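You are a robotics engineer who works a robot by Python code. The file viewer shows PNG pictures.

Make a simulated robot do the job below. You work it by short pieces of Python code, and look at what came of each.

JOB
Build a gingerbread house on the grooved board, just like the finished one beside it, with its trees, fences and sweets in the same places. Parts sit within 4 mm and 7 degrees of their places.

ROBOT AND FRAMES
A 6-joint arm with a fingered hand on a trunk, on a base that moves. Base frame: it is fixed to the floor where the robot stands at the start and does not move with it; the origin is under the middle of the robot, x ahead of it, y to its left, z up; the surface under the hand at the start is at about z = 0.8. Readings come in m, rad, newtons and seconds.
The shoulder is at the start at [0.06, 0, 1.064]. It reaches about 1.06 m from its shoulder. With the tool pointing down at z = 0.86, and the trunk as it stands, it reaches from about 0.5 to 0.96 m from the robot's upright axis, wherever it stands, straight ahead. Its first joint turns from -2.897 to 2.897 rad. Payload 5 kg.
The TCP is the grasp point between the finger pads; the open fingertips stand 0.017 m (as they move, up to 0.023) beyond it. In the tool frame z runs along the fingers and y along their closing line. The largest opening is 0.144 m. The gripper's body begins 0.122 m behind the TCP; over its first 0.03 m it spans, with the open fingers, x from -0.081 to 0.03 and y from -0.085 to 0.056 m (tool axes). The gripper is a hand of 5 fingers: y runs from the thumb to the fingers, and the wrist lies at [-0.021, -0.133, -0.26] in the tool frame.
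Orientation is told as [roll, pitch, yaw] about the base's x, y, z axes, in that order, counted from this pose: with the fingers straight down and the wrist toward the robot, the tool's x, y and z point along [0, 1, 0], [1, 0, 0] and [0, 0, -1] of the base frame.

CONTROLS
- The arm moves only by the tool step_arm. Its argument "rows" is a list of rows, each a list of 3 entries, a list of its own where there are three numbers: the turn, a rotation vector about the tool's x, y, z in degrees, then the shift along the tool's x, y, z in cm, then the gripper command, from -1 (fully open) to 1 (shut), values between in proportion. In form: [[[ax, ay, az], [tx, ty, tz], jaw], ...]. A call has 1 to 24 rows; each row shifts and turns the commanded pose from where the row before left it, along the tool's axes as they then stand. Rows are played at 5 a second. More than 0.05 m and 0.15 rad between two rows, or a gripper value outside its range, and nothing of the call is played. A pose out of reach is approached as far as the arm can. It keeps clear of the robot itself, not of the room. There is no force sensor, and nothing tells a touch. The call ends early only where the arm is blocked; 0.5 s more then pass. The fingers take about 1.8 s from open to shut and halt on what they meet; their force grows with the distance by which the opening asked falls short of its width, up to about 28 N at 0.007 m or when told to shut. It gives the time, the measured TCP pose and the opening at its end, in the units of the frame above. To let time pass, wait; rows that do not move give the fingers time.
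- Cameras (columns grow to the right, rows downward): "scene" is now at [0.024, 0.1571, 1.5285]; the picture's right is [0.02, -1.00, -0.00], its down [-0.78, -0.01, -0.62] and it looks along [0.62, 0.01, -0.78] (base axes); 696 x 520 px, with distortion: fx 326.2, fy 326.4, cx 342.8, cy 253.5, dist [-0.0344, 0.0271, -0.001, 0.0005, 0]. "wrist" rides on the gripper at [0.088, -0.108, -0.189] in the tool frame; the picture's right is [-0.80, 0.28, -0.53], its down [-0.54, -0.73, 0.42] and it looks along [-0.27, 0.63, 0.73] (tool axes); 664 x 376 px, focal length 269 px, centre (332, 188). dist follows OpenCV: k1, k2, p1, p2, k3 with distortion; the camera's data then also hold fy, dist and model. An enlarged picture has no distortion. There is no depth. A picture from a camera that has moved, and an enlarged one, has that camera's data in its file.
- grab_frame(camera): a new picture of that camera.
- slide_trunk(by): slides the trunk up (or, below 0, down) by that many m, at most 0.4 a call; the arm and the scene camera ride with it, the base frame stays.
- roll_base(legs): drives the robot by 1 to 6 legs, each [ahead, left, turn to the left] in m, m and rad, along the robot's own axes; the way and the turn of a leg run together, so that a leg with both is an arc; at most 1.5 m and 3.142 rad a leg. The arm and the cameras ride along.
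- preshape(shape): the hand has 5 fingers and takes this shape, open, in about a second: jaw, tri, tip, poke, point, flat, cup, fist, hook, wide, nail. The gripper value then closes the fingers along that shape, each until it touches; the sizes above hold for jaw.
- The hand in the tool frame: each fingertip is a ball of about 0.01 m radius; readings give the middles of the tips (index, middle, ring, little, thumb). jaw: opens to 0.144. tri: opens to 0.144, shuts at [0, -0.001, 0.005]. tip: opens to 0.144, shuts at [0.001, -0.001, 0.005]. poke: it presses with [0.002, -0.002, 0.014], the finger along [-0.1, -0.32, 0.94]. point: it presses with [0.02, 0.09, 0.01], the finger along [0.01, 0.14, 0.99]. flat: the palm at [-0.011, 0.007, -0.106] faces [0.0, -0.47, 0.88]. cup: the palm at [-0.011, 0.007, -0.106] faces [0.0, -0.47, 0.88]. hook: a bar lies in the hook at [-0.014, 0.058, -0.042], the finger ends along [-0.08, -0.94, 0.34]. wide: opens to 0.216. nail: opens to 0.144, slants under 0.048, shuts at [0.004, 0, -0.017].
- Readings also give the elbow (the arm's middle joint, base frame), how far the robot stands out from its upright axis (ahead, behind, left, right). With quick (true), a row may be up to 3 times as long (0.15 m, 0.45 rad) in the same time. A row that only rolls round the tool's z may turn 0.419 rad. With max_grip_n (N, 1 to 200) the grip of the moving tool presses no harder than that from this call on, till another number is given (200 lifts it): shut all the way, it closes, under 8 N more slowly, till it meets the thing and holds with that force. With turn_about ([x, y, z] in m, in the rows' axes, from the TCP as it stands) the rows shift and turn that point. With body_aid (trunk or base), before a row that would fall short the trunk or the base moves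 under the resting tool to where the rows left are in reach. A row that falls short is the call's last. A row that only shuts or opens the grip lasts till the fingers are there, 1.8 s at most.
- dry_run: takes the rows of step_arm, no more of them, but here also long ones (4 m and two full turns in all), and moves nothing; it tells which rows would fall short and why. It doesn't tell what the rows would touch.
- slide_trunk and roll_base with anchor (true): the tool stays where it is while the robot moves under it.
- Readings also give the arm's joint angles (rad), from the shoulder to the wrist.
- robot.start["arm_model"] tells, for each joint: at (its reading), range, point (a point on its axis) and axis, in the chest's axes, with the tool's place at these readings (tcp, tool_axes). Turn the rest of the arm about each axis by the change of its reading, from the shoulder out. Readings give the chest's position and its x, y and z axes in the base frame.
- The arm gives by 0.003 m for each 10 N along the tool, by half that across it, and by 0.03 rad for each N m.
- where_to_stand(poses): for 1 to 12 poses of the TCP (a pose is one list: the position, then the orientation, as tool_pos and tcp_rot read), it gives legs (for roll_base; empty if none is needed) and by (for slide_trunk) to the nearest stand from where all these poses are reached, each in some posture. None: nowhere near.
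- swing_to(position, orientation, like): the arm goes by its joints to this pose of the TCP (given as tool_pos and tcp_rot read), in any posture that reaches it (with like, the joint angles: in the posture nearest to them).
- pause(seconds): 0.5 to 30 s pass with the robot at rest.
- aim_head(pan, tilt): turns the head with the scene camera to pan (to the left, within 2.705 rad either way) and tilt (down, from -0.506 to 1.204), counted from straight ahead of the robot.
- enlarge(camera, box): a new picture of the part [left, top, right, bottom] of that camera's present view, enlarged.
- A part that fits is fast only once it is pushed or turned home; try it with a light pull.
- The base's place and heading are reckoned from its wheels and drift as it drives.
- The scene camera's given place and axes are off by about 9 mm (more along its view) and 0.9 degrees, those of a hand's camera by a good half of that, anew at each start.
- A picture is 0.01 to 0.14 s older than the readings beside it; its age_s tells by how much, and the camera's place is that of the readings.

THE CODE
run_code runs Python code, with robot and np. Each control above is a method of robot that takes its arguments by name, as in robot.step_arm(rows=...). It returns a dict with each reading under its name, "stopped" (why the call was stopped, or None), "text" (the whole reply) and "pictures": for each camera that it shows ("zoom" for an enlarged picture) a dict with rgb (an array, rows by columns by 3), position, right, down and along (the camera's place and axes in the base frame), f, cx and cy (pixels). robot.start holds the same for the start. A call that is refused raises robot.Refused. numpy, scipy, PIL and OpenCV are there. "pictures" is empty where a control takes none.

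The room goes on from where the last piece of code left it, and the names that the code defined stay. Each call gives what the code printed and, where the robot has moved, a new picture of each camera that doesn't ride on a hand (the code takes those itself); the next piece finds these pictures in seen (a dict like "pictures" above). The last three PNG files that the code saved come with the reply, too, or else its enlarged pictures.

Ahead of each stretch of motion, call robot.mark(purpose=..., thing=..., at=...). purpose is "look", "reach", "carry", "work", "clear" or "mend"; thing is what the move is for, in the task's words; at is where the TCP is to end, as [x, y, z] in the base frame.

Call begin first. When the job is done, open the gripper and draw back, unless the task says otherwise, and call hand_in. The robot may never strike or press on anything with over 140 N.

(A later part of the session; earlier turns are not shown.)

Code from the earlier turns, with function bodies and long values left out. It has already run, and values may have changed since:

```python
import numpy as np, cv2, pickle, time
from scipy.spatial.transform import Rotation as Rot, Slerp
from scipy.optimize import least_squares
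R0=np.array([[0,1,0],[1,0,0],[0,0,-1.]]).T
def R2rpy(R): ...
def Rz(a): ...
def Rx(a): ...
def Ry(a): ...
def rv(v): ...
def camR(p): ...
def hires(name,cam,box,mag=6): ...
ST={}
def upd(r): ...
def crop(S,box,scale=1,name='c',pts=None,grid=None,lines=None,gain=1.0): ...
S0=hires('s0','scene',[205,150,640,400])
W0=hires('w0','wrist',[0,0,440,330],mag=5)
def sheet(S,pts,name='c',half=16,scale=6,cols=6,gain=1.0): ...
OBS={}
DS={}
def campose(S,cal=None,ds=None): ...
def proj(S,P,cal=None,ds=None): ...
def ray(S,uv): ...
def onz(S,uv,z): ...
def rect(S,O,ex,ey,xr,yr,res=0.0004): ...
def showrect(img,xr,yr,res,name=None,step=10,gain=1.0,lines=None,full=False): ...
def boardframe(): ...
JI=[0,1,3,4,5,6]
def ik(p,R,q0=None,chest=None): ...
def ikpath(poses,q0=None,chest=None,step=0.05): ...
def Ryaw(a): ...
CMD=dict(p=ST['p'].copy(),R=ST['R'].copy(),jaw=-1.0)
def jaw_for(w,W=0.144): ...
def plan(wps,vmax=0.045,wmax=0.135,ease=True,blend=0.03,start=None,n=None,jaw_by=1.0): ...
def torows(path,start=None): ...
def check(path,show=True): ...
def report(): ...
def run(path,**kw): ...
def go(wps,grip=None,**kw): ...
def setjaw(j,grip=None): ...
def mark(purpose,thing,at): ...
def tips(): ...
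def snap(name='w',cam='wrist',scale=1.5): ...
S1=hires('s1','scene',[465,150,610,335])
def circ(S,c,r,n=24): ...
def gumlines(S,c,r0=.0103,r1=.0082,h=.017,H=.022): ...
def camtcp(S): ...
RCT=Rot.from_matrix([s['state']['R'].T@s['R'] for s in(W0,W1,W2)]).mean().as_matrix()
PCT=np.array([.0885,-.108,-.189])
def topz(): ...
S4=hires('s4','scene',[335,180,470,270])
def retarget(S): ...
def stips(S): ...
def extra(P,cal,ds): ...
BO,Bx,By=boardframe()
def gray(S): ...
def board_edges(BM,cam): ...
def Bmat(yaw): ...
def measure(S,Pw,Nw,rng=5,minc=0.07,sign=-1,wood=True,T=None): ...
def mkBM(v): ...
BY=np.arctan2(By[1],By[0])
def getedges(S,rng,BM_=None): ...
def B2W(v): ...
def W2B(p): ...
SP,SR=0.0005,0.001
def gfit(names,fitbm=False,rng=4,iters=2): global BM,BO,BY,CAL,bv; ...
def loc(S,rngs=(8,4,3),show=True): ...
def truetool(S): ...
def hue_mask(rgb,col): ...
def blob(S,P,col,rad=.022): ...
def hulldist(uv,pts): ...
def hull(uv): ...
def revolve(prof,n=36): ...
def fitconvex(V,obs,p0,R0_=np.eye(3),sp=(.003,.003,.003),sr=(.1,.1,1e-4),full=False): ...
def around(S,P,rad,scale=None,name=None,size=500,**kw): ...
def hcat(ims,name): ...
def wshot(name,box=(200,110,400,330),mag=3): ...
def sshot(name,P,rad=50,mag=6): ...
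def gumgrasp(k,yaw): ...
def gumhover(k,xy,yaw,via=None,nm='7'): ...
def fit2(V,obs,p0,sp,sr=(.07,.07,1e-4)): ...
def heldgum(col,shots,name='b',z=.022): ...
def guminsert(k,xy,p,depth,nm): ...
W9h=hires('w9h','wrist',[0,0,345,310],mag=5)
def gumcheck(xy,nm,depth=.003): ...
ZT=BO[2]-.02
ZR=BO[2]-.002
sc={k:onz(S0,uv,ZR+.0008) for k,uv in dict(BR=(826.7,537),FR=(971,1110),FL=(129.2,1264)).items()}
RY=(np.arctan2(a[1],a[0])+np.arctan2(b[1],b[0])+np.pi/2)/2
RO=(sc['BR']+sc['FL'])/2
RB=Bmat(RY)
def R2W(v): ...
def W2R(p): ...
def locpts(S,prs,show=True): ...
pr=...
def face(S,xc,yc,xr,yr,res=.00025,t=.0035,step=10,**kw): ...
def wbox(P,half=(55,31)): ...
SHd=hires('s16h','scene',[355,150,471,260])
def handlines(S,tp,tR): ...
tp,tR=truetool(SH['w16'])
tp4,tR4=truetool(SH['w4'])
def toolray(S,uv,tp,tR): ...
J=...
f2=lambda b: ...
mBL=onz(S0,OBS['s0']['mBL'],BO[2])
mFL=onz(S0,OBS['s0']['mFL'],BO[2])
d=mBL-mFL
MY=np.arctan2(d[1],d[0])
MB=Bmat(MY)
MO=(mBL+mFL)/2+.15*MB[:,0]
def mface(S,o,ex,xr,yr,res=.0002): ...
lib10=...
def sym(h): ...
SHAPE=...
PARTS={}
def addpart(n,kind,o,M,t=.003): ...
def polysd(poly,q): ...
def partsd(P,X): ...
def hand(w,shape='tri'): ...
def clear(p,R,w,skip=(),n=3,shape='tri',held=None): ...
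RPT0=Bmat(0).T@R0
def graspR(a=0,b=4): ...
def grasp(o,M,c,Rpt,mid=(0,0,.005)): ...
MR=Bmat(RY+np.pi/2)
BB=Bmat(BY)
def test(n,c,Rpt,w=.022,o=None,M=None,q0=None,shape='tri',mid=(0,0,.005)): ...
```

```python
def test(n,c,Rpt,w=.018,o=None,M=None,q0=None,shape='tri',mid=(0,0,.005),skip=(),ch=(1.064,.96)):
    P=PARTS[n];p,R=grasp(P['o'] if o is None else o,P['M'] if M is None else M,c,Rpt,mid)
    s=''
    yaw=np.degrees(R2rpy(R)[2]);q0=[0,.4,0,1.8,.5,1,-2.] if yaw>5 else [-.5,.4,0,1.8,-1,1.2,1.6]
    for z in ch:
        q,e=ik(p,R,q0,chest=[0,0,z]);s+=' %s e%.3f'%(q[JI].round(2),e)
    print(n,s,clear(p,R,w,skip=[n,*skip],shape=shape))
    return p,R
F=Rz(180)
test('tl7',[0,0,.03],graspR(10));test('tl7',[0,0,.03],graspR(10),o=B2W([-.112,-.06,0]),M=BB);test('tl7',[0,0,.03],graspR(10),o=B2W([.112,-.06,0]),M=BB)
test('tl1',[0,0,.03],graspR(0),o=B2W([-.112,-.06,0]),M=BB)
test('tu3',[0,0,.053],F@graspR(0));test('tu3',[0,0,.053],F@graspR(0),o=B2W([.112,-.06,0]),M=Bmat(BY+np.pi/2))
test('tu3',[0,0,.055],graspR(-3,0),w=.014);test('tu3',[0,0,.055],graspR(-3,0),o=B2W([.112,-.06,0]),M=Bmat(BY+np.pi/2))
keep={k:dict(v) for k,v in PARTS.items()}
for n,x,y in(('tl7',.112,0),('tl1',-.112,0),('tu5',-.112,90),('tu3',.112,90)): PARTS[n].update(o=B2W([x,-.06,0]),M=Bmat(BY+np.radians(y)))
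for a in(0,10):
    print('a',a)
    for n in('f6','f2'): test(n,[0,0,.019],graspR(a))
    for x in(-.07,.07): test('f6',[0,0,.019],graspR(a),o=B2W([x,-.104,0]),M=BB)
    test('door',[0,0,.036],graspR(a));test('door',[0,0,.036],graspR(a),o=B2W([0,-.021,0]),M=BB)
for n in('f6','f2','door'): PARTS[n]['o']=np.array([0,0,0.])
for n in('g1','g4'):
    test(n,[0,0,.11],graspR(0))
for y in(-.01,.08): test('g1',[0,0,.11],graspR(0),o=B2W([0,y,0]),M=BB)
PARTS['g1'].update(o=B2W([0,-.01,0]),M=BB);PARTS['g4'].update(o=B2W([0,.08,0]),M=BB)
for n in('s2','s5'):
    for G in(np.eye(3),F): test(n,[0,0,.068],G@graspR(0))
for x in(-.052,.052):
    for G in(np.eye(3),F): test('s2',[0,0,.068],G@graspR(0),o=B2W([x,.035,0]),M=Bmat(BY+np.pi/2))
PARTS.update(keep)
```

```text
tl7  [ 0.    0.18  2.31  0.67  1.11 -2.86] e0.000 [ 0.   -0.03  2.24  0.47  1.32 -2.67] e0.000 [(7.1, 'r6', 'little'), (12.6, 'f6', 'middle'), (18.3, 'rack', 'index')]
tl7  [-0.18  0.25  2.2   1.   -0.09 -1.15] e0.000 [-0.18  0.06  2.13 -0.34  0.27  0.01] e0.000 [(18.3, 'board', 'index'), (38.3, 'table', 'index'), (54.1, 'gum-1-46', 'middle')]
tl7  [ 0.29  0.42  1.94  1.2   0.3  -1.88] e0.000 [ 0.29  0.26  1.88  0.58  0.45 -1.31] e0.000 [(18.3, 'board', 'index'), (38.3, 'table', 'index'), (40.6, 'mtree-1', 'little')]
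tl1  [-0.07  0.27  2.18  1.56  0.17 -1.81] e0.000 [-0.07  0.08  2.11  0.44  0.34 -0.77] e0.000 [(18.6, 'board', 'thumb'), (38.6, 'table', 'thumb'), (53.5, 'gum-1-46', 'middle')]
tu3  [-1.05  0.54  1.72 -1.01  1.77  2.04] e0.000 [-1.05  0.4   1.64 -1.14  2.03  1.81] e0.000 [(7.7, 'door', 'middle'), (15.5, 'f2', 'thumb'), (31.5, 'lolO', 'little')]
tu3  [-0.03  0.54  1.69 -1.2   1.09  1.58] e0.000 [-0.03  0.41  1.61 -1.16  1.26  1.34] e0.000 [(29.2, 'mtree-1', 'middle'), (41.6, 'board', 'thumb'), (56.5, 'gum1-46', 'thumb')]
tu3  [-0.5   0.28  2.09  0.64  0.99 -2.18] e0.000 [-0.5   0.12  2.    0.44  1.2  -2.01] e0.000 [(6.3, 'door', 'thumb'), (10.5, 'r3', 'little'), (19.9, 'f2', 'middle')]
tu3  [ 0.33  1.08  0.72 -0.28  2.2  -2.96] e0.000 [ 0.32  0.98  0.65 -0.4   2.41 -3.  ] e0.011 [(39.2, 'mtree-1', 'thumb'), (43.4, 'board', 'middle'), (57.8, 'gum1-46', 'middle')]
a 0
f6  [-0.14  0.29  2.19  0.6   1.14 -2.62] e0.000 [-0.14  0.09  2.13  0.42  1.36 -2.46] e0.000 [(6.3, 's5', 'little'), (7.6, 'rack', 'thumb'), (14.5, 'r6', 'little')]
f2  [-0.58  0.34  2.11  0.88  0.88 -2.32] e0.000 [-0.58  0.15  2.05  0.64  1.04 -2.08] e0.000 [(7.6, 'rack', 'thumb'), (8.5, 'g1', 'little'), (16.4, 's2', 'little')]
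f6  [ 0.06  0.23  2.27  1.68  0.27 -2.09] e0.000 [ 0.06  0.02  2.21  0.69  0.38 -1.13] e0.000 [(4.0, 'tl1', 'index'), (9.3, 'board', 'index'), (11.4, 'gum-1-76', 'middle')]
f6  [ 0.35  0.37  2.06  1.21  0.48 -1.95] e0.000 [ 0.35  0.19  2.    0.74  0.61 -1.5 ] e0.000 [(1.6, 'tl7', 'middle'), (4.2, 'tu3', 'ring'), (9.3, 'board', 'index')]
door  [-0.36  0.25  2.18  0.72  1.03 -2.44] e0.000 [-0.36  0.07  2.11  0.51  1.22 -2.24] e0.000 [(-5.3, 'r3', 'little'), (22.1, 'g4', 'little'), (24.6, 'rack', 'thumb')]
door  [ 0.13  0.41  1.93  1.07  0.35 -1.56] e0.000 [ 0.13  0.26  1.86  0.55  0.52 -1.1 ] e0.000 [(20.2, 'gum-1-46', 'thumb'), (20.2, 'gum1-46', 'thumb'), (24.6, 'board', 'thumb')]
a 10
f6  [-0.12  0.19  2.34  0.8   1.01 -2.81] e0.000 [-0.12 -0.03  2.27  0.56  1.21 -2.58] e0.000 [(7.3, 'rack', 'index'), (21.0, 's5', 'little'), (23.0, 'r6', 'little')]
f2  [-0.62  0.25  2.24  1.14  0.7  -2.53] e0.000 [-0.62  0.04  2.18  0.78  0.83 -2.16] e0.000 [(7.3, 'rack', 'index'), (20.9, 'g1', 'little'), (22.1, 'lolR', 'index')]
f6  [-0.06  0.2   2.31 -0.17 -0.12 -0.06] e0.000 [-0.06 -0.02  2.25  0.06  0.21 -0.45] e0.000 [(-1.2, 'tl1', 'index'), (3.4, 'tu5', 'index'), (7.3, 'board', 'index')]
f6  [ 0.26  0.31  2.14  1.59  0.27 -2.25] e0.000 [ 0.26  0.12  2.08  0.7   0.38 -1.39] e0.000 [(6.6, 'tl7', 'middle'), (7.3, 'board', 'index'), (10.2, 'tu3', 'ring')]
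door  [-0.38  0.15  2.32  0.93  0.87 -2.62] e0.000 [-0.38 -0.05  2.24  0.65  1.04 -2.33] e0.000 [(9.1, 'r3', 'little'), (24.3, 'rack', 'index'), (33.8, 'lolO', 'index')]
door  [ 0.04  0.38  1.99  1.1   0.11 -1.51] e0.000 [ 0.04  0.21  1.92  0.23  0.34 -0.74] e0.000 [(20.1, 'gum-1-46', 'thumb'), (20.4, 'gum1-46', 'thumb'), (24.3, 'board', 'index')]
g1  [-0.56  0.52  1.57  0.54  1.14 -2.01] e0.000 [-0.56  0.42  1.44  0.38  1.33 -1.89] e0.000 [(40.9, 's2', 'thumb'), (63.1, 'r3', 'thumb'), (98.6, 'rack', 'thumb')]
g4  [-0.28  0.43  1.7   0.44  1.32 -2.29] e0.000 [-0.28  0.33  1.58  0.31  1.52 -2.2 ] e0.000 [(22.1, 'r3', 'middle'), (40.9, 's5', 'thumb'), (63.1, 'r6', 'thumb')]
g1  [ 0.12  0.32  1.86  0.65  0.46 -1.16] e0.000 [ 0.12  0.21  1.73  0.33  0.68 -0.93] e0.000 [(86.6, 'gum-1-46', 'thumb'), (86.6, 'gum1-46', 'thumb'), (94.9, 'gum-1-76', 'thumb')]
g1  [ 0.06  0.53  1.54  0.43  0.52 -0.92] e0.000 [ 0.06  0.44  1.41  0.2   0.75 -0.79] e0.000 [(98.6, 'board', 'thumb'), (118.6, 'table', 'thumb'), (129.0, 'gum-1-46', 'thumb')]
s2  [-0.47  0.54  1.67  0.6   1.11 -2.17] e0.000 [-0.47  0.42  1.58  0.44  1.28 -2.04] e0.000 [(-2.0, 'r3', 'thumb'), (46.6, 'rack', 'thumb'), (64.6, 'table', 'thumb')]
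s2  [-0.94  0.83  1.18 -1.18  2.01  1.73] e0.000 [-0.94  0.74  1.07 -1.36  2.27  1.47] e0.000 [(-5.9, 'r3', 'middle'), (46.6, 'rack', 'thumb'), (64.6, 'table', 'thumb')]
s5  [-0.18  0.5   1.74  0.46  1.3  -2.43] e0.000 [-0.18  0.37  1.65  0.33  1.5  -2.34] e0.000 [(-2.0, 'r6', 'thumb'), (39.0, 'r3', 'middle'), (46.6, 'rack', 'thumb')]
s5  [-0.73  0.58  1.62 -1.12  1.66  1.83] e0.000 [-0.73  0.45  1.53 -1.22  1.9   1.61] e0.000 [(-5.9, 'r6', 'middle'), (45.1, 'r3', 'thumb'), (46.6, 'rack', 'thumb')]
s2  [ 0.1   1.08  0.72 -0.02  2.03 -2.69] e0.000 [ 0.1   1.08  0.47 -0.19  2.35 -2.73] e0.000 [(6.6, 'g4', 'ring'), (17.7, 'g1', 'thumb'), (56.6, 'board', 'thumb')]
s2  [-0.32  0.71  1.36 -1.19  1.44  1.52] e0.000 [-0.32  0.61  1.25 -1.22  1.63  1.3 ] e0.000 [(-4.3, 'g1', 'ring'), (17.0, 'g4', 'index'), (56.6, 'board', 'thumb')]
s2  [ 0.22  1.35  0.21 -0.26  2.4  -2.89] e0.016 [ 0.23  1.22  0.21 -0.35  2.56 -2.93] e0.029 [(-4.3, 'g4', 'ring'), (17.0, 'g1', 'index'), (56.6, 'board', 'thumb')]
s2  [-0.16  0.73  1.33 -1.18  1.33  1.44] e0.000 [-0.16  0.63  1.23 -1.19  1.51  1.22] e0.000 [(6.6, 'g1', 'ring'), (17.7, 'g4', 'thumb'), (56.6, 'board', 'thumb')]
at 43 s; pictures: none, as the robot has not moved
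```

```python
def pathclear(path,skip=(),held=None,w=None,shape='tri',first=0):
    best=[]
    pts=[(CMD['p'],CMD['R'],CMD['jaw'])]+list(path)
    for i,(a,b) in enumerate(zip(pts,pts[1:])):
        if i<first: continue
        for s in(.5,1.):
            p=a[0]+(b[0]-a[0])*s;R=b[1] if s==1 else Rot.from_matrix([a[1],b[1]]).mean().as_matrix()
            ww=w if w is not None else max(.006,(1-b[2])*.072)
            c=clear(p,R,ww,skip=skip,n=1,held=held,shape=shape)[0];best.append((c,i))
    best.sort(key=lambda x:x[0][0]);seen=[];out=[]
    for c,i in best:
        if c[1] not in seen: seen.append(c[1]);out.append((c,i))
    print('clear',out[:3]);return best[0][0][0]
def go(wps,grip=None,skip=(),held=None,minc=2,first=0,shape='tri',dry=False,**kw):
    path=plan(wps,**kw);e,d=check(path)
    c=pathclear(path,skip,held,first=first,shape=shape)
    if dry: return path
    assert e<0.002,'ik'
    assert c>=minc,'clearance'
    return run(path,**({'max_grip_n':grip} if grip else {}))
mark('clear','green gumdrop',CMD['p']+[0,0,.04])
setjaw(jaw_for(.030))
pg,Rg=grasp(PARTS['tl7']['o'],MR,[0,0,.031],graspR(10))
mark('reach','lower tree half',pg)
go([(CMD['p']+[0,0,.07],None,None),(pg+[0.03,-.02,.158],Rg,jaw_for(.02)),(pg+[0,0,.158],Rg,None)],first=1,blend=.04)
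r=upd(robot.slide_trunk(by=-.1));print(r['text'])
```

```text
t 45.1 p [0.6301 0.0117 0.8378] rpy [  0.06   0.11 108.17] err mm [ 1.  -0.4 -1. ] deg [-0.13  0.02  0.17] width 0.0279 stopped None chest z 1.0645
rows 9 ikerr 0.0000 max dq 0.16 min|q6| 1.45 qend [ 0.   -0.11  0.    2.17  0.37  1.45 -2.6 ]
clear [((33.5, 'gum-1-76', 'thumb'), 1), ((70.4, 'r6', 'middle'), 5)]
t 47.5 p [0.4309 0.1517 1.0126] rpy [-10.2   -3.61 102.56] err mm [-1.1 -1.1 -0.3] deg [-0.34 -0.28 -0.04] width 0.0204 stopped None chest z 1.0647
t: 49.2
tool_pos: [0.4315, 0.1519, 0.915]
tcp_rot: [-0.175, -0.064, 1.79]
width: 0.0204
shape: tri
fingertips: [[0.0119, 0.0197, 0.0059], [-0.0127, 0.0196, 0.0065], [-0.0358, -0.0107, -0.0788], [-0.0513, -0.0112, -0.0887], [0.0009, -0.0219, 0.0041]]
joint angles: [-0.003, -0.117, 0.0, 2.169, 0.374, 1.447, -2.594]
elbow: [0.0568, -0.0003, 1.3202]
trunk travel left (down, up): [-0.373, 0.217]
robot x, y, heading: [-0.0048, 0.0029, 0.0]
stands out: [0.506, 0.319, 0.319, 0.319]
chest position: [0.0002, 0.0007, 0.9642]
chest axes: [[1.0, 0.0, -0.0004], [0.0, 1.0, -0.0006], [0.0004, 0.0006, 1.0]]
head pan, tilt: [0.019, 0.901]
at 49 s; pictures: scene
```

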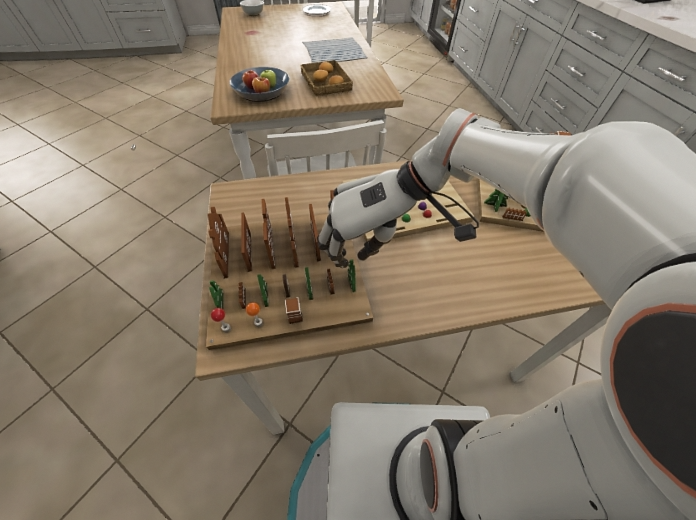

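```python
CMD['p']=CMD['p']+[0,0,-.1]
print(robot.dry_run(rows=[[[0,0,0],[0,0,0],CMD['jaw']]])['text']);print(CMD['p']+np.array(ST['fingertips'])@CMD['R'].T)
def sshot(name,P,hw=58,hh=43,mag=6):
    p=robot.grab_frame(camera='scene')['pictures']['scene']
    S=dict(cam='scene',name='_',pos=np.array(p['position']),R=camR(p),f=326.2,cx=342.8,cy=253.5);u,v=proj(S,P)
    return hires(name,'scene',[u-hw,v-hh,u+hw,v+hh],mag=mag)
def outline(P,S,both=True):
    poly=SHAPE[P['kind']];L=[]
    side=np.sign(((campose(S)[0]-P['o'])@P['M'])[1])
    for s in([side,-side] if both else [side]):
        V=np.c_[poly[:,0],np.full(len(poly),s*P['t']),poly[:,1]];V=np.vstack([V,V[:1]]);L.append(proj(S,P['o']+V@P['M'].T))
    return L
W20=hires('w20','wrist',[60,0,440,340],mag=4);retarget(W20)
S20=sshot('s20',R2W([0,0,0]),hw=95,hh=85)
crop(W20,[0,0,*W20['rgb'].shape[1::-1]],.9,'a',lines=[l for n in('tl7','f6','tu5','door','r6','chim','tu3') for l in outline(PARTS[n],W20,False)],gain=1.3,pts=[proj(W20,v) for v in sc.values()],grid=100)
crop(S20,[0,0,*S20['rgb'].shape[1::-1]],1.1,'b',lines=[l for n in('tl7','tl1','g1') for l in outline(PARTS[n],S20,False)],gain=1.3,pts=[proj(S20,v) for v in sc.values()],grid=100)
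```

```text
every row is in reach
fingertips at the last pose, as now bent (base frame): [[0.416, 0.17, 0.906], [0.439, 0.175, 0.91], [0.455, 0.142, 0.996], [0.47, 0.143, 1.008], [0.437, 0.132, 0.908]]
[[0.4171 0.1702 0.9065]
 [0.441  0.1752 0.9101]
 [0.4566 0.1414 0.9958]
 [0.4702 0.143  1.0082]
 [0.4365 0.1318 0.9072]]
w20 cam-tool [ 0.9  1.8 -1.5] fk-tool [-0.3  2.2 -0.3] [-0.12 -0.03  0.01] [ 0.13 -0.23  0.1 ]
at 49 s; pictures: scene, a.png, b.png
```

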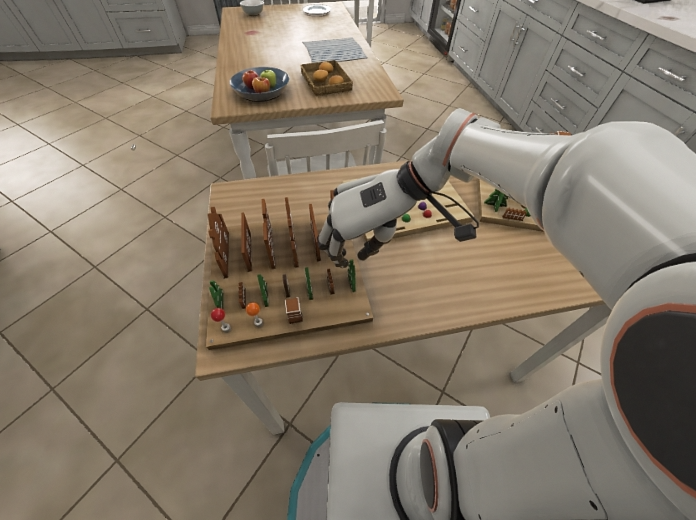

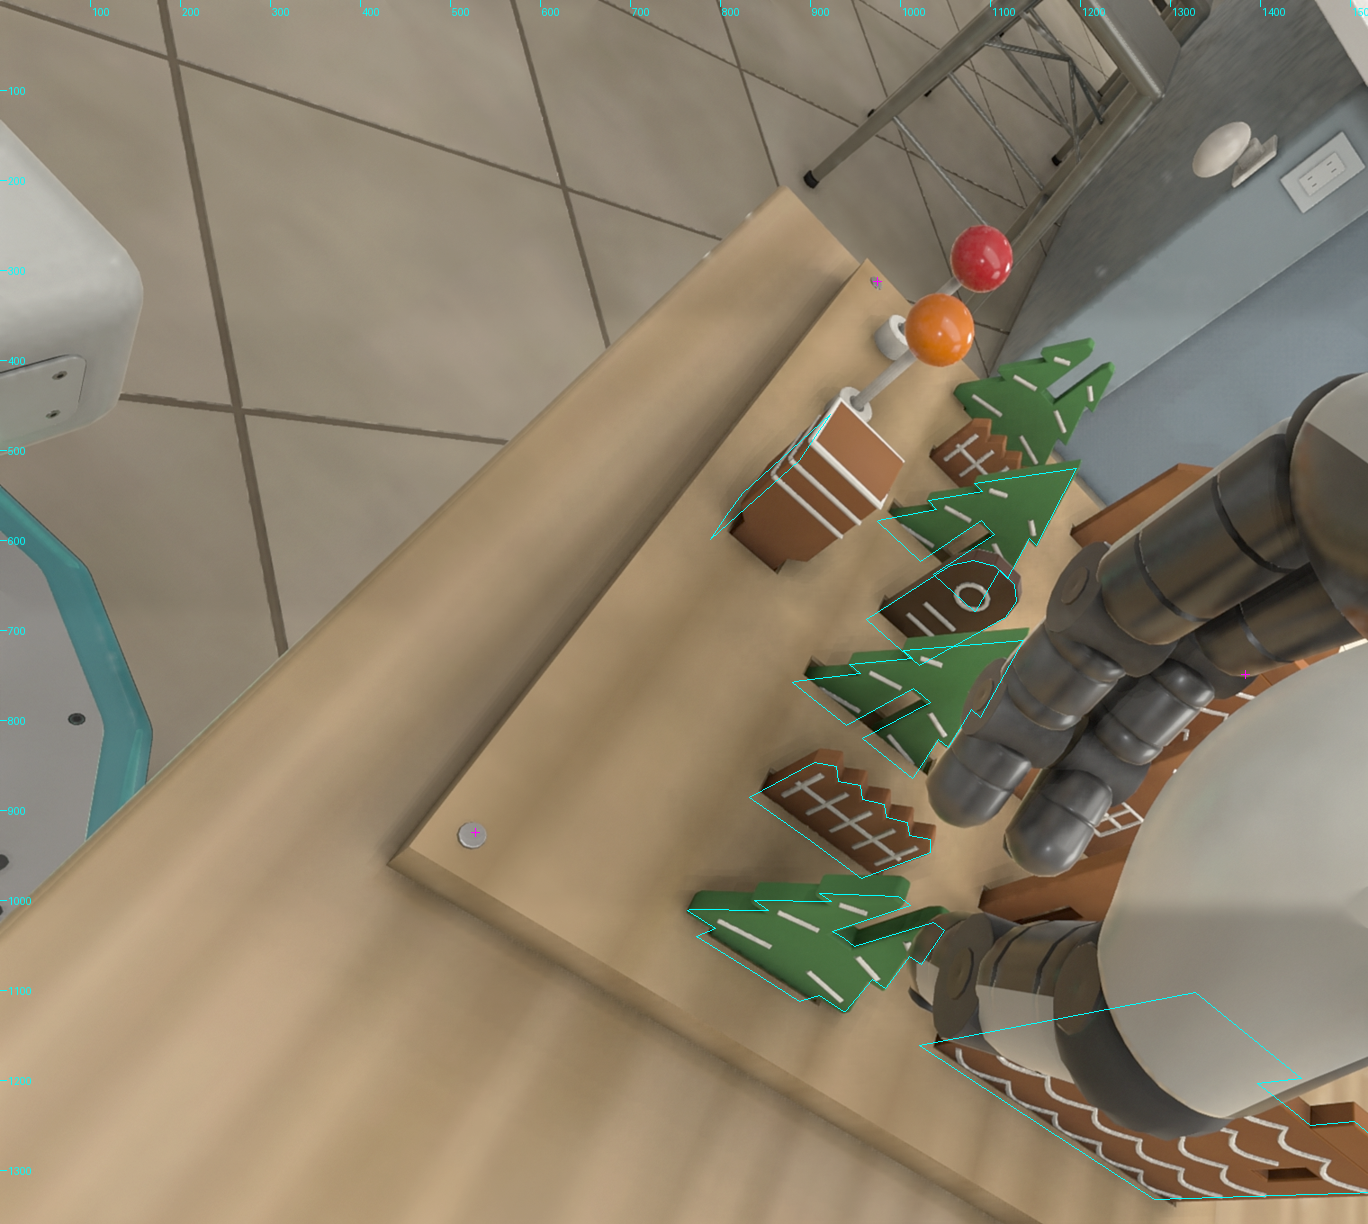

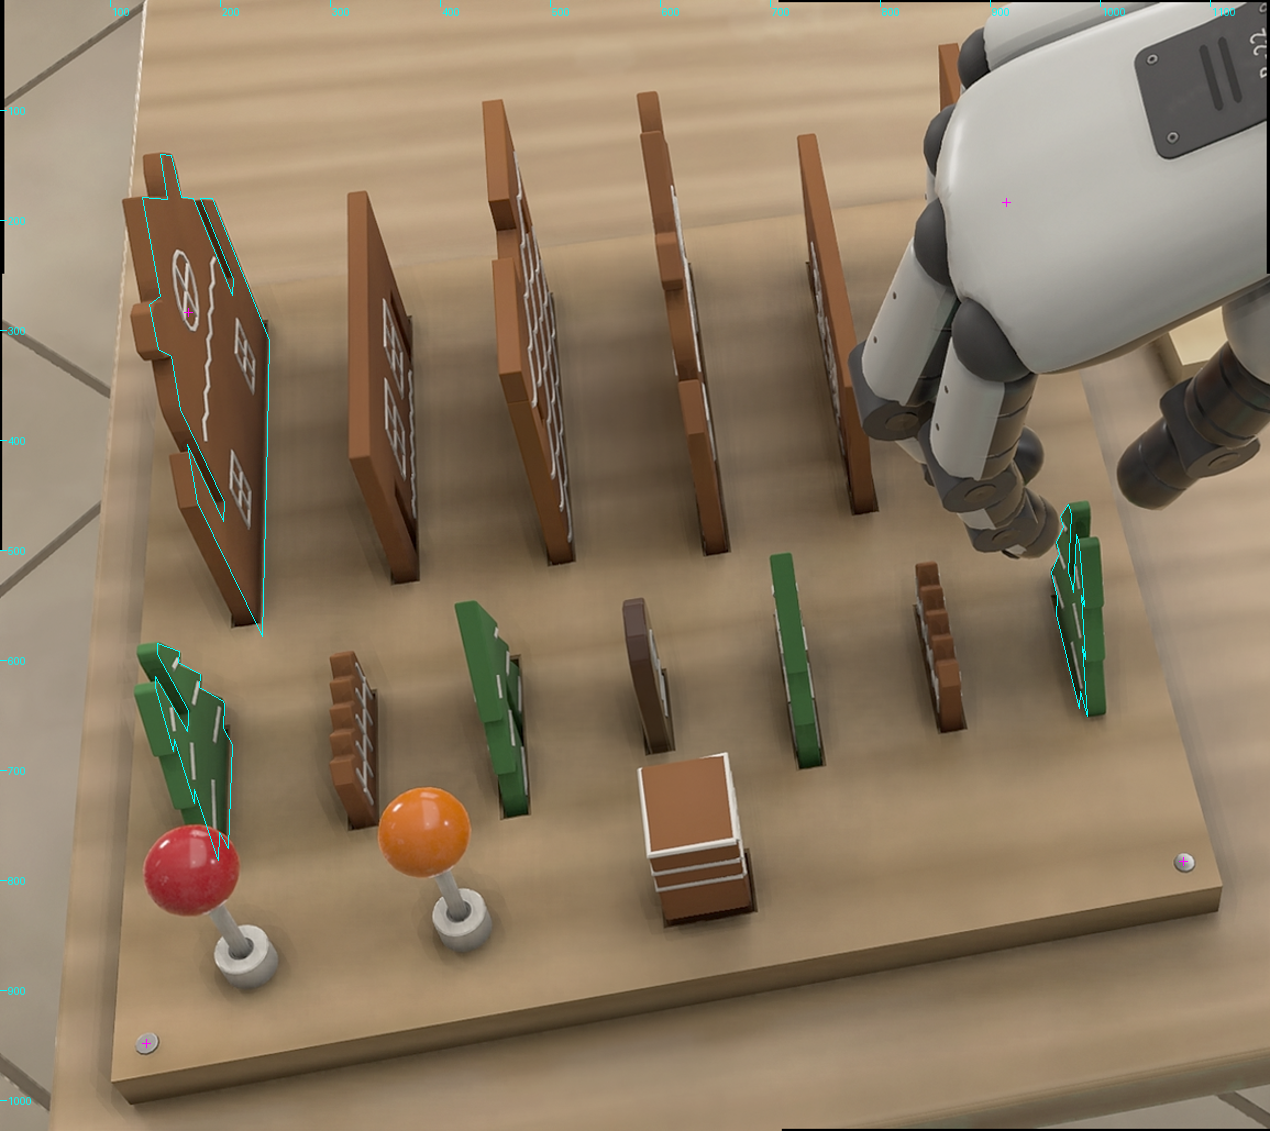

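```python
lib11=r'''
def colimg(S):
    if 'lc' not in S:
        a=cv2.GaussianBlur(S['rgb'].astype(np.float32),(0,0),.6);S['lc']=np.log(a+12)
    return S['lc']
def iscol(kind,c):
    R,G,B=(c.T+1)
    if kind.startswith('tree'): return (G>1.12*R)&(G>1.12*B)
    if kind=='door': return (R>1.13*G)&(R<125)&(G<1.6*B)&(R>1.2*B)
    return (R>1.36*G)&(R>1.7*B)&(G>1.1*B)
def samples(P,S,step=.002,zmin=None,occl=()):
    poly=SHAPE[P['kind']];n=len(poly);cam=(campose(S)[0]-P['o'])@P['M'];near=np.sign(cam[1]);out=[]
    area=.5*np.sum(poly[:,0]*np.roll(poly[:,1],-1)-np.roll(poly[:,0],-1)*poly[:,1])
    for i in range(n):
        a,b=poly[i],poly[(i+1)%n];L=np.linalg.norm(b-a)
        if L<.003: continue
        t=(b-a)/L;nn=np.array([t[1],-t[0]])*np.sign(area)
        side=-near if nn@(cam[[0,2]]-a)>0 else near
        for s in np.linspace(.0012/L,1-.0012/L,max(2,int(L/step))): out.append((i,s,side,nn[0],nn[1],t[0],t[1]))
    A=np.array(out);X=spts(A,poly,P['t']);N=np.c_[A[:,3],0*A[:,3],A[:,4]];T=np.c_[A[:,5],0*A[:,5],A[:,6]]
    ok=np.ones(len(A),bool);Xo=X+N*.0012;d=cam-Xo
    if abs(cam[1])>.012:
        for y in np.linspace(-P['t'],P['t'],5):
            q=Xo+d*((y-Xo[:,1])/d[:,1])[:,None];ok&=polysd(poly,q[:,[0,2]])>.0002
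    Xw=P['o']+X@P['M'].T
    if zmin is not None: ok&=Xw[:,2]>zmin
    cw=campose(S)[0];u=cw-Xw;u/=np.linalg.norm(u,axis=1)[:,None]
    for Q in occl:
        q0=(Xw-Q['o'])@Q['M'];dq=u@Q['M']
        for y in(-Q['t'],0,Q['t']):
            tt=(y-q0[:,1])/np.where(np.abs(dq[:,1])<1e-6,1e-6,dq[:,1]);q=q0+dq*tt[:,None]
            ok&=polysd(SHAPE[Q['kind']],q[:,[0,2]])>.001 if Q['kind'][:4]==P['kind'][:4] or (Q['kind'] in('gable','side','roof','fence') and P['kind'] in('gable','side','roof','fence')) else ~((tt>0)&(polysd(SHAPE[Q['kind']],q[:,[0,2]])<.001))
    return A[ok],N[ok],T[ok]
def spts(A,poly,t):
    i=A[:,0].astype(int);q=poly[i]+(poly[(i+1)%len(poly)]-poly[i])*A[:,1:2]
    return np.c_[q[:,0],A[:,2]*t,q[:,1]]
def findedges(P,S,rng,**kw):
    A,N,T=samples(P,S,**kw)
    if len(A)==0: return A,np.zeros((0,2)),np.zeros((0,2))
    X=P['o']+spts(A,SHAPE[P['kind']],P['t'])@P['M'].T;uv=proj(S,X)
    t=proj(S,X+T@P['M'].T*.001)-uv;tl=np.linalg.norm(t,axis=1);t/=tl[:,None]+1e-12
    Xc=P['o']+(spts(A,SHAPE[P['kind']],0)-N*.0003)@P['M'].T
    n=np.stack([-t[:,1],t[:,0]],1);n*=np.sign(((uv-proj(S,Xc))*n).sum(1))[:,None]
    ss=np.arange(-rng-3,rng+3.01,.25);g=colimg(S);h,w=g.shape[:2]
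    Q=(uv[:,None,:]+ss[None,:,None]*n[:,None,:]-.5).astype(np.float32)
    pr=cv2.remap(g,Q[...,0],Q[...,1],cv2.INTER_LINEAR);col=np.exp(pr)-12
    lin=col/ (col.mean((1,2),keepdims=True)+20)
    gr=np.linalg.norm(lin[:,16:-8]-lin[:,8:-16],axis=2);s2=ss[12:-12]
    ins=iscol(P['kind'],col[:,:-24].reshape(-1,3)).reshape(gr.shape);outs=iscol(P['kind'],col[:,24:].reshape(-1,3)).reshape(gr.shape)
    co=col[:,24:];white=(co.min(2)>.8*co.max(2))
    sc_=gr*(ins&~outs&~white);i=sc_.argmax(1);ar=np.arange(len(i));ii=np.clip(i,1,len(s2)-2)
    a_,b_,c_=gr[ar,ii-1],gr[ar,ii],gr[ar,ii+1];dd=np.clip(.5*(a_-c_)/np.minimum(a_-2*b_+c_,-1e-9),-.5,.5)
    ok=(sc_.max(1)>.1)&(i==ii)&(b_>=a_)&(b_>=c_)&(uv[:,0]>12)&(uv[:,0]<w-12)&(uv[:,1]>12)&(uv[:,1]<h-12)&(co[ar,ii].max(1)>8)
    f=uv+(s2[ii]+.25*dd)[:,None]*n
    return A[ok],f[ok],n[ok]
def fitpart(P,shots,rngs=(14,8,4,3),sp=.003,sr=.06,pivot=(0,0,.03),show='b',zmin=None,occl=(),size=600,rad=None,prior=None):
    """pose of a plate from its outline; P is changed in place"""
    o0,M0=P['o'].copy(),P['M'].copy();pv=np.array(pivot,float);x=np.zeros(6);poly=SHAPE[P['kind']]
    sg=np.r_[np.ones(3)*sp,np.ones(3)*sr]
    def pose(x): M=M0@rv(x[3:]);return o0+M0@(pv+x[:3])-M@pv,M
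    for rng in rngs:
        E=[(S,*findedges(P,S,rng if S['cam']=='wrist' else max(3,rng*.7),zmin=zmin,occl=occl)) for S in shots];k=max(.8,rng/4)
        def res(x):
            o,M=pose(x);r=[x/sg]
            for S,A,f,n in E:
                if len(A): e=((proj(S,o+spts(A,poly,P['t'])@M.T)-f)*n).sum(1);r.append(e/np.sqrt(1+(e/k)**2/2)/.9)
            return np.concatenate(r)
        q=least_squares(res,x,x_scale=[1e-3]*3+[.02]*3);x=q.x;P['o'],P['M']=pose(x)
    C=np.linalg.pinv(q.jac.T@q.jac);Jb=np.array([(pose(x+d*1e-6)[0]-pose(x)[0])@M0/1e-6 for d in np.eye(6)]).T
    print('fit n',[len(e[1]) for e in E],'med px %.2f'%(np.median(np.abs(q.fun[6:]))*.9),'sd origin mm',(np.sqrt(np.diag(Jb@C@Jb.T))*1000).round(2),'deg',np.degrees(np.sqrt(np.diag(C))[3:]).round(2))
    if show:
        c=P['o']+P['M']@[0,0,(poly[:,1].max()+poly[:,1].min())/2];r=rad or .5*np.hypot(np.ptp(poly[:,0]),np.ptp(poly[:,1]))+.008
        hcat([around(S,c,r,size=size,lines=outline(P,S,False),pts=f[::2],gain=1.4) for S,A,f,n in E],show)
    return P
def rel(P,o,M,label=''):
    d=(P['o']-o)@M*1000;w=np.degrees(Rot.from_matrix(M.T@P['M']).as_rotvec());print(label,'off mm',d.round(1),'rot deg',w.round(1));return d,w
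def fitshapes(names,shots,kinds,freeds,rng=4,zmin=None,pts=()):
    E=[]
    for n in names:
        for S in shots:
            A,f,nn=findedges(PARTS[n],S,rng,zmin=zmin,occl=[Q for k,Q in PARTS.items() if k!=n and Q['kind'] in SHAPE and np.linalg.norm(Q['o']-PARTS[n]['o'])<.2 and np.linalg.norm(Q['o']-S['pos'])<1])
            if len(A)>3: E.append((n,S,A,f,nn))
    half={k:SHAPE[k][SHAPE[k][:,0]>0] for k in kinds}
    def mk(k,d):
        p=SHAPE[k].copy();h=half[k];dd=d[:2*len(h)].reshape(-1,2)
        for v,e in zip(h,dd):
            p[np.all(SHAPE[k]==v,1)]+=e;p[np.all(SHAPE[k]==v*[-1,1],1)]+=e*[-1,1]
        z=np.where(SHAPE[k][:,0]==0)[0]
        for j,i in enumerate(z): p[i,1]+=d[2*len(h)+j]
        return p
    sz=[2*len(half[k])+2 for k in kinds];off=np.cumsum([0]+sz);n0=off[-1]
    def un(x):
        sh=dict(SHAPE);sh.update({k:mk(k,x[off[i]:off[i+1]]) for i,k in enumerate(kinds)})
        ps={n:(PARTS[n]['o']+PARTS[n]['M']@x[n0+6*i:n0+6*i+3],PARTS[n]['M']@rv(x[n0+6*i+3:n0+6*i+6])) for i,n in enumerate(names)}
        ds=dict(DS);n1=n0+6*len(names);ds.update({s:x[n1+6*i:n1+6*i+6] for i,s in enumerate(freeds)});return sh,ps,ds
    sg=np.r_[np.ones(n0)*.001,np.tile([.0002,.0002,.0001,.003,.001,.002],len(names)),np.tile([SP]*3+[SR]*3,len(freeds))]
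    x0=np.zeros(len(sg));x0[n0+6*len(names):]=np.concatenate([DS.get(s,np.zeros(6)) for s in freeds]) if freeds else []
    def res(x):
        sh,ps,ds=un(x);r=[x/sg]
        for n,S,A,f,nn in E:
            e=((proj(S,ps[n][0]+spts(A,sh[PARTS[n]['kind']],PARTS[n]['t'])@ps[n][1].T,None,ds)-f)*nn).sum(1);r.append(e/np.sqrt(1+e*e/2)/.9)
        for S,X,uv in pts: r.append((proj(S,X,None,ds)-uv)/.4)
        return np.concatenate(r)
    o=least_squares(res,x0,x_scale=1e-3,max_nfev=12);sh,ps,ds=un(o.x);SHAPE.update(sh);DS.update(ds)
    print('n',len(o.fun)-len(sg),'med',np.median(np.abs(o.fun[len(sg):]))*.9,{s:(DS[s]*1000).round(1) for s in freeds})
    return ps
'''
open('lib11.py','w').write(lib11); exec(lib11)
SHAPE0={k:v.copy() for k,v in SHAPE.items()}
sheet(W20,dict(FR=(472/.9,835/.9),FL=(877/.9,283/.9)),'c',half=28,scale=4)
pts=[(W20,sc['FR'],(472.3/.9,835/.9)),(W20,sc['FL'],(877/.9,283/.9)),(S20,sc['FR'],(1184.5/1.1,862/1.1)),(S20,sc['FL'],(146.8/1.1,1043/1.1))]+[(W9h,p,u) for p,u in pr]
t0=time.time()
names=['tl7','tl1','tu5','tu3','f6','f2','door','g1','g4','s5','s2','r6','r3']
for rng in(7,4,3):
    ps=fitshapes(names,[S0,S20,W20,W9h],['treeL','treeU','fence','door','gable','side','roof'],['s20','w20','w9h'],rng=rng,zmin=ZR+.003,pts=pts)
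for n in names: rel(dict(o=ps[n][0],M=ps[n][1]),PARTS[n]['o'],PARTS[n]['M'],n)
for k in SHAPE: print(k,(SHAPE[k][SHAPE[k][:,0]>=0]*1000).round(1).tolist())
print(time.time()-t0)
```

```text
n 3836 med 0.3187748226873931 {'s20': array([ 0.1,  0.1, -0.5,  0.3, -0.2, -0. ]), 'w20': array([ 0.5,  0.5,  0.2,  0.6, -0.4,  2. ]), 'w9h': array([ 0.7, -0.2,  0.4, -0.6,  0.2, -0.7])}
n 3714 med 0.28555910567403203 {'s20': array([ 0. ,  0.1, -0.5,  0.3, -0.3, -0. ]), 'w20': array([ 0.5,  0.5,  0.2,  0.6, -0.3,  2. ]), 'w9h': array([ 0.8, -0.2,  0.5, -0.7,  0.3, -0.6])}
n 3668 med 0.27750135797827113 {'s20': array([-0. ,  0.1, -0.5,  0.2, -0.3, -0. ]), 'w20': array([ 0.5,  0.5,  0.3,  0.5, -0.3,  1.9]), 'w9h': array([ 0.7, -0.1,  0.6, -1.1, -0.1, -0.6])}
tl7 off mm [-0.2  0.   0.1] rot deg [ 0.1 -0.   0. ]
tl1 off mm [-0.3  0.1 -0.1] rot deg [-0.1 -0.  -0.1]
tu5 off mm [-0.2  0.3 -0.1] rot deg [-0.  -0.   0.4]
tu3 off mm [-0.1  0.2  0.1] rot deg [-0.1 -0.  -0.1]
f6 off mm [-0.   0.1  0. ] rot deg [-0.   0.   0.2]
f2 off mm [-0.2  0.2 -0. ] rot deg [-0.1 -0.  -0. ]
door off mm [-0.2  0.2  0. ] rot deg [-0.1 -0.  -0. ]
g1 off mm [-0.   0.1 -0. ] rot deg [-0.1 -0.  -0.2]
g4 off mm [-0.  -0.1  0. ] rot deg [-0.2 -0.  -0.3]
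s5 off mm [0.1 0.4 0. ] rot deg [0.4 0.1 0.2]
s2 off mm [-0.1  0.1 -0. ] rot deg [-0.  -0.1 -0.2]
r6 off mm [0.  0.1 0. ] rot deg [ 0.1 -0.   0.2]
r3 off mm [-0.2  0.6 -0. ] rot deg [ 0.1 -0.  -0.1]
treeL [[0.0, -10.0], [19.7, -10.0], [19.7, 0.5], [29.7, 0.5], [31.0, 2.0], [18.7, 26.8], [25.0, 26.1], [13.6, 49.1], [19.4, 47.3], [8.7, 69.8], [4.1, 68.9], [4.0, 36.6], [0.0, 36.8]]
treeU [[0.0, 37.4], [4.0, 37.2], [4.1, -0.0], [29.7, 0.0], [31.3, 1.6], [18.8, 26.2], [24.8, 26.2], [13.8, 48.3], [18.8, 48.3], [0.0, 88.0]]
fence [[0.0, -10.0], [24.9, -10.0], [24.9, 26.4], [20.1, 32.1], [15.1, 26.4], [10.1, 32.1], [5.1, 26.3], [0.0, 32.1]]
door [[0.0, -10.0], [14.5, -10.0], [14.9, 39.8], [11.6, 49.7], [5.8, 54.0], [0.0, 54.1]]
gable [[0.0, -10.0], [69.9, -9.9], [70.0, 66.1], [56.2, 79.9], [56.1, 40.1], [48.0, 40.3], [48.0, 87.7], [37.3, 99.3], [45.1, 112.0], [35.1, 122.2], [22.9, 113.4], [0.0, 135.7]]
side [[0.0, -0.0], [41.0, 0.0], [41.0, 41.5], [49.0, 41.3], [49.0, 0.0], [62.1, -0.5], [61.7, 80.0], [0.0, 80.9]]
roof [[0.0, 0.0], [64.3, -0.0], [64.2, 113.0], [11.9, 113.8], [13.5, 98.8], [0.0, 98.9]]
chim [[0.0, 0.0], [14.0, 0.0], [14.0, 55.0], [0.0, 55.0]]
81.90572929382324
at 49 s; pictures: c.png
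```

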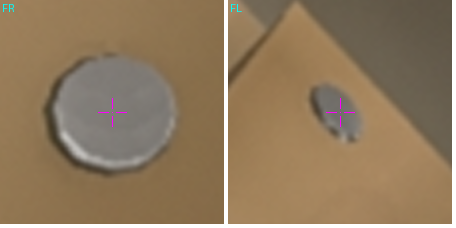

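```python
SHAPE.update(
 treeL=sym([(0,-10),(20,-10),(20,.5),(30,.5),(30,4),(18.8,26.5),(24.8,26.5),(13.8,48.5),(18.8,48.5),(8.9,69.5),(4,69.5),(4,36.8),(0,36.8)]),
 treeU=sym([(0,37.3),(4,37.3),(4,0),(30,0),(30,4),(18.8,26.3),(24.8,26.3),(13.8,48.3),(18.8,48.3),(0,88)]),
 fence=sym([(0,-10),(24.9,-10),(24.9,26.3),(20,32.1),(15,26.3),(10,32.1),(5,26.3),(0,32.1)]),
 door=sym([(0,-10),(14.9,-10),(14.9,39.8),(11.6,49.7),(5.8,54),(0,54)]),
 gable=sym([(0,-10),(69.9,-10),(69.9,66.1),(56.1,79.9),(56.1,40.1),(48,40.1),(48,87.8),(37,98.9),(45.1,112),(35.1,122.1),(22.7,113.2),(0,135.8)]),
 side=sym([(0,0),(41,0),(41,41.3),(49,41.3),(49,0),(61.9,0),(61.9,80),(0,80)]),
 roof=sym([(0,0),(64,0),(64,113),(13.6,113),(13.6,98.9),(0,98.9)]))
def sync():
    e=[];rs=np.random.RandomState(0)
    for i in range(4):
        t=rs.uniform(-.3,.3,3);txt=robot.dry_run(rows=[[[0,0,0],t.tolist(),CMD['jaw']]])['text']
        F=np.array(eval(txt[txt.index('[['):txt.index(']]')+2]));e.append(F-(CMD['p']+(np.array(ST['fingertips'])+t/100)@CMD['R'].T))
    d=np.mean(e,(0,1));print('sync',(d*1000).round(2));CMD['p']=CMD['p']+d
sync()
print('true-cmd',(truetool(W20)[0]-CMD['p'])*1000,np.degrees(Rot.from_matrix(truetool(W20)[1]@CMD['R'].T).as_rotvec()))
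pg,Rg=grasp(PARTS['tl7']['o'],MR,[0,0,.030],graspR(10),mid=(0,-.0003,.005))
mark('reach','lower tree half',pg)
go([(pg-[.0005,.0008,0],Rg,None)],vmax=.03)
setjaw(1.0,grip=8);print(ST['fingertips'])
def wsh(name,P,rad=.05,mag=4):
    S=dict(cam='wrist',name='_',pos=ST['p']+ST['R']@PCT,R=ST['R']@RCT,f=268.8,cx=332,cy=188);P=np.atleast_2d(P);uv=proj(S,P);r=rad*268.8/np.linalg.norm(P-S['pos'],axis=1).mean()
    b=np.r_[np.maximum(uv.min(0)-r,0),np.minimum(uv.max(0)+r,[664,376])];S=hires(name,'wrist',b.tolist(),mag=mag);retarget(S);return S
P=PARTS['tl7'];W=wsh('w21',[P['o']+[0,0,.03],sc['FR']],.05);S=sshot('s21',P['o']+[0,0,.03])
fitpart(P,[W,S],zmin=ZR+.002,rngs=(8,4,3));rel(P,R2W([.144,-.062,0]),MR)
```

```text
sync [-0.72  0.14  0.07]
true-cmd [0.6827 1.0398 1.7453] [-0.2879 -0.2051  0.115 ]
rows 4 ikerr 0.0000 max dq 0.05 min|q6| 1.32 qend [ 0.   -0.03  0.    2.24  0.47  1.32 -2.68]
clear [((6.5, 'tl7', 'middle'), 3)]
t 50.6 p [0.4311 0.152  0.8542] rpy [-10.03  -3.67 102.56] err mm [-0.3 -0.3  0.2] deg [-0.32 -0.1  -0.03] width 0.0204 stopped None chest z 0.9642
t 52.1 p [0.4312 0.1519 0.8543] rpy [ -9.91  -3.67 102.56] err mm [-0.2 -0.4  0.3] deg [-0.34  0.01 -0.02] width 0.0023 stopped None chest z 0.9642
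[[0.0128, 0.0088, 0.0056], [-0.0116, 0.0101, 0.0054], [-0.0349, -0.0096, -0.0845], [-0.0512, -0.0101, -0.0941], [-0.0002, -0.0139, 0.005]]
w21 cam-tool [ 0.8  1.7 -0.9] fk-tool [-0.5  0.9 -0.6] [ 0.02 -0.09  0.1 ] [ 0.13 -0.1   0.03]
fit n [21, 47] med px 0.19 sd origin mm [0.14 0.27 0.28] deg [0.22 0.27 0.47]
 off mm [-1.5 -0.4  1. ] rot deg [2.4 0.3 1.3]
at 52 s; pictures: scene, b.png
```

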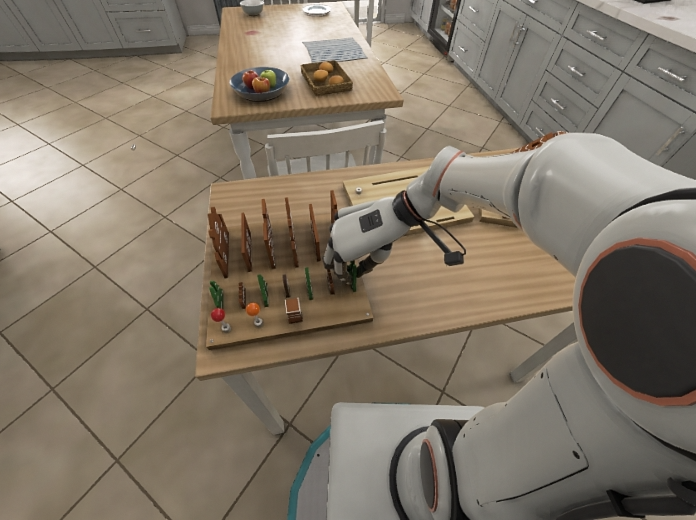

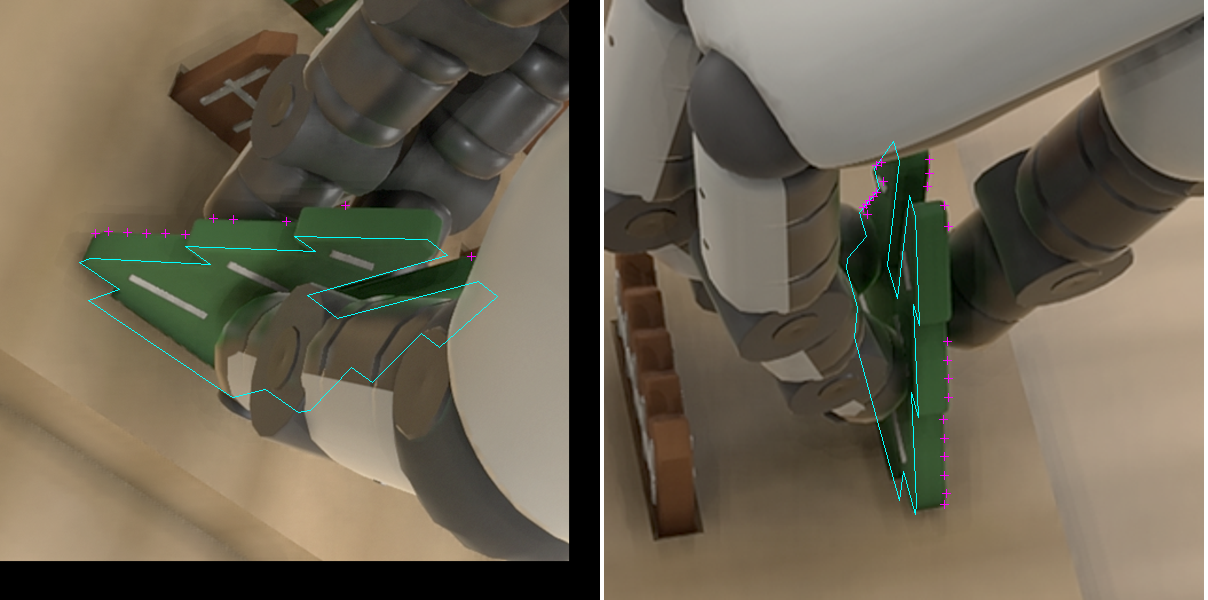

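```python
src=open('lib11.py').read().replace("white=(co.min(2)>.8*co.max(2))","white=(co.min(2)>.8*co.max(2))&(co.min(2)>135)")
open('lib11.py','w').write(src);exec(src)
fitpart(P,[W,S],zmin=ZR+.002,rngs=(8,4,3),show=None);rel(P,R2W([.144,-.062,0]),MR)
HELD={}
def attach(n,W):
    tp,tR=truetool(W);P=PARTS[n];HELD.update(n=n,o=(P['o']-tp)@tR,M=tR.T@P['M'])
    print('in tool',(HELD['o']*1000).round(1),np.degrees(Rot.from_matrix(RPT0@HELD['M']).as_rotvec()).round(1))
def heldpts():
    P=PARTS[HELD['n']];poly=SHAPE[P['kind']];q=[]
    for a,b in zip(poly,np.roll(poly,-1,0)):
        for s in np.linspace(0,1,int(np.linalg.norm(b-a)/.006)+1,endpoint=False): q.append(a+(b-a)*s)
    q=np.array(q);V=np.vstack([np.c_[q[:,0],np.full(len(q),s*P['t']),q[:,1]] for s in(-1,1)]);return HELD['o']+V@HELD['M'].T
def toolfor(o,M):
    R=M@HELD['M'].T;return np.array(o)-R@HELD['o'],R
def follow(W=None):
    tp,tR=truetool(W) if W else (ST['p'],ST['R']);PARTS[HELD['n']].update(o=tp+tR@HELD['o'],M=tR@HELD['M'])
BIAS=np.array([.0006,.0005,.0003])
def lookheld(nm,target,M,occl=(),zmin=None,rngs=(14,8,4,3),brad=.06,**kw):
    P=PARTS[HELD['n']];follow();poly=SHAPE[P['kind']]
    V=P['o']+np.c_[poly[:,0],0*poly[:,0],poly[:,1]]@P['M'].T
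    W=wsh('w'+nm,np.vstack([V,B2W([[-.03,-.076,0],[.03,-.076,0],[0,-.115,0]]),target]),.03,mag=3.5);loc(W)
    S=sshot('s'+nm,(P['o']+BO)/2+[0,0,.02],hw=80,hh=55);loc(S)
    follow(W);fitpart(P,[W,S],occl=[PARTS[k] for k in occl],zmin=zmin,rngs=rngs,pivot=-HELD['o']@HELD['M'],**kw);attach(HELD['n'],W)
    tp,tR=truetool(W);print('true-cmd',((tp-CMD['p'])@M*1000).round(1),np.degrees(Rot.from_matrix(tR@CMD['R'].T).as_rotvec()@M).round(2))
    rel(P,target,M,'part vs seat');return W,S
attach('tl7',W)
seat=B2W([.112,-.06,0]);ph,Rh=toolfor(seat+[0,0,.014],BB);ph-=BIAS
mark('carry','lower tree half',ph-[0,0,.014])
c=CMD['p']
go([(c+[0,0,.03],None,None),(c+[0.01,-.03,.075],None,None),(ph+[0,0,.05],Rh,None),(ph,Rh,None)],skip=['tl7'],held=heldpts(),first=1,blend=.02)
W,S=lookheld('22',seat,BB)
```

```text
fit n [29, 48] med px 0.20 sd origin mm [0.13 0.2  0.23] deg [0.18 0.18 0.36]
 off mm [-1.5 -0.4  1. ] rot deg [2.4 0.3 1.2]
in tool [ 5.8 -2.3 33.1] [-1.2 10.3  1.3]
rows 16 ikerr 0.0000 max dq 0.21 min|q6| 0.50 qend [ 0.27  0.26  0.    1.83  0.36  0.5  -1.11]
clear [((3.7, 'board', 'HELD'), 15), ((33.2, 'rack', 'HELD'), 1), ((41.4, 'gum1-76', 'HELD'), 11)]
t 56.0 p [ 0.6895 -0.1201  0.869 ] rpy [-10.43  -1.26  15.7 ] err mm [ 1.2 -1.   0.6] deg [-0.12 -0.02 -0.12] width 0.0008 stopped None chest z 0.9658
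w22 cam-tool [-0.5 -0.3 -0.3] fk-tool [0.1 0.3 1.7] [0.02 0.13 0.31] [0.08 0.01 0.14]
loc w22 116 med 0.18 [ 0.  -0.4  0.6  0.2 -0.3 -0.2]
loc s22 295 med 0.15 [-0.2 -0.1  0.   0.1 -0.6  0.6]
fit n [46, 81] med px 0.23 sd origin mm [0.21 0.2  0.32] deg [0.2  0.25 0.2 ]
in tool [ 5.1 -3.1 34.2] [-2.3  9.4  3. ]
true-cmd [1.6 0.7 1.7] [-0.03 -0.07  0.02]
part vs seat off mm [ 2.7 -0.8 14.5] rot deg [-1.3 -1.   1.6]
at 56 s; pictures: scene, b.png
```

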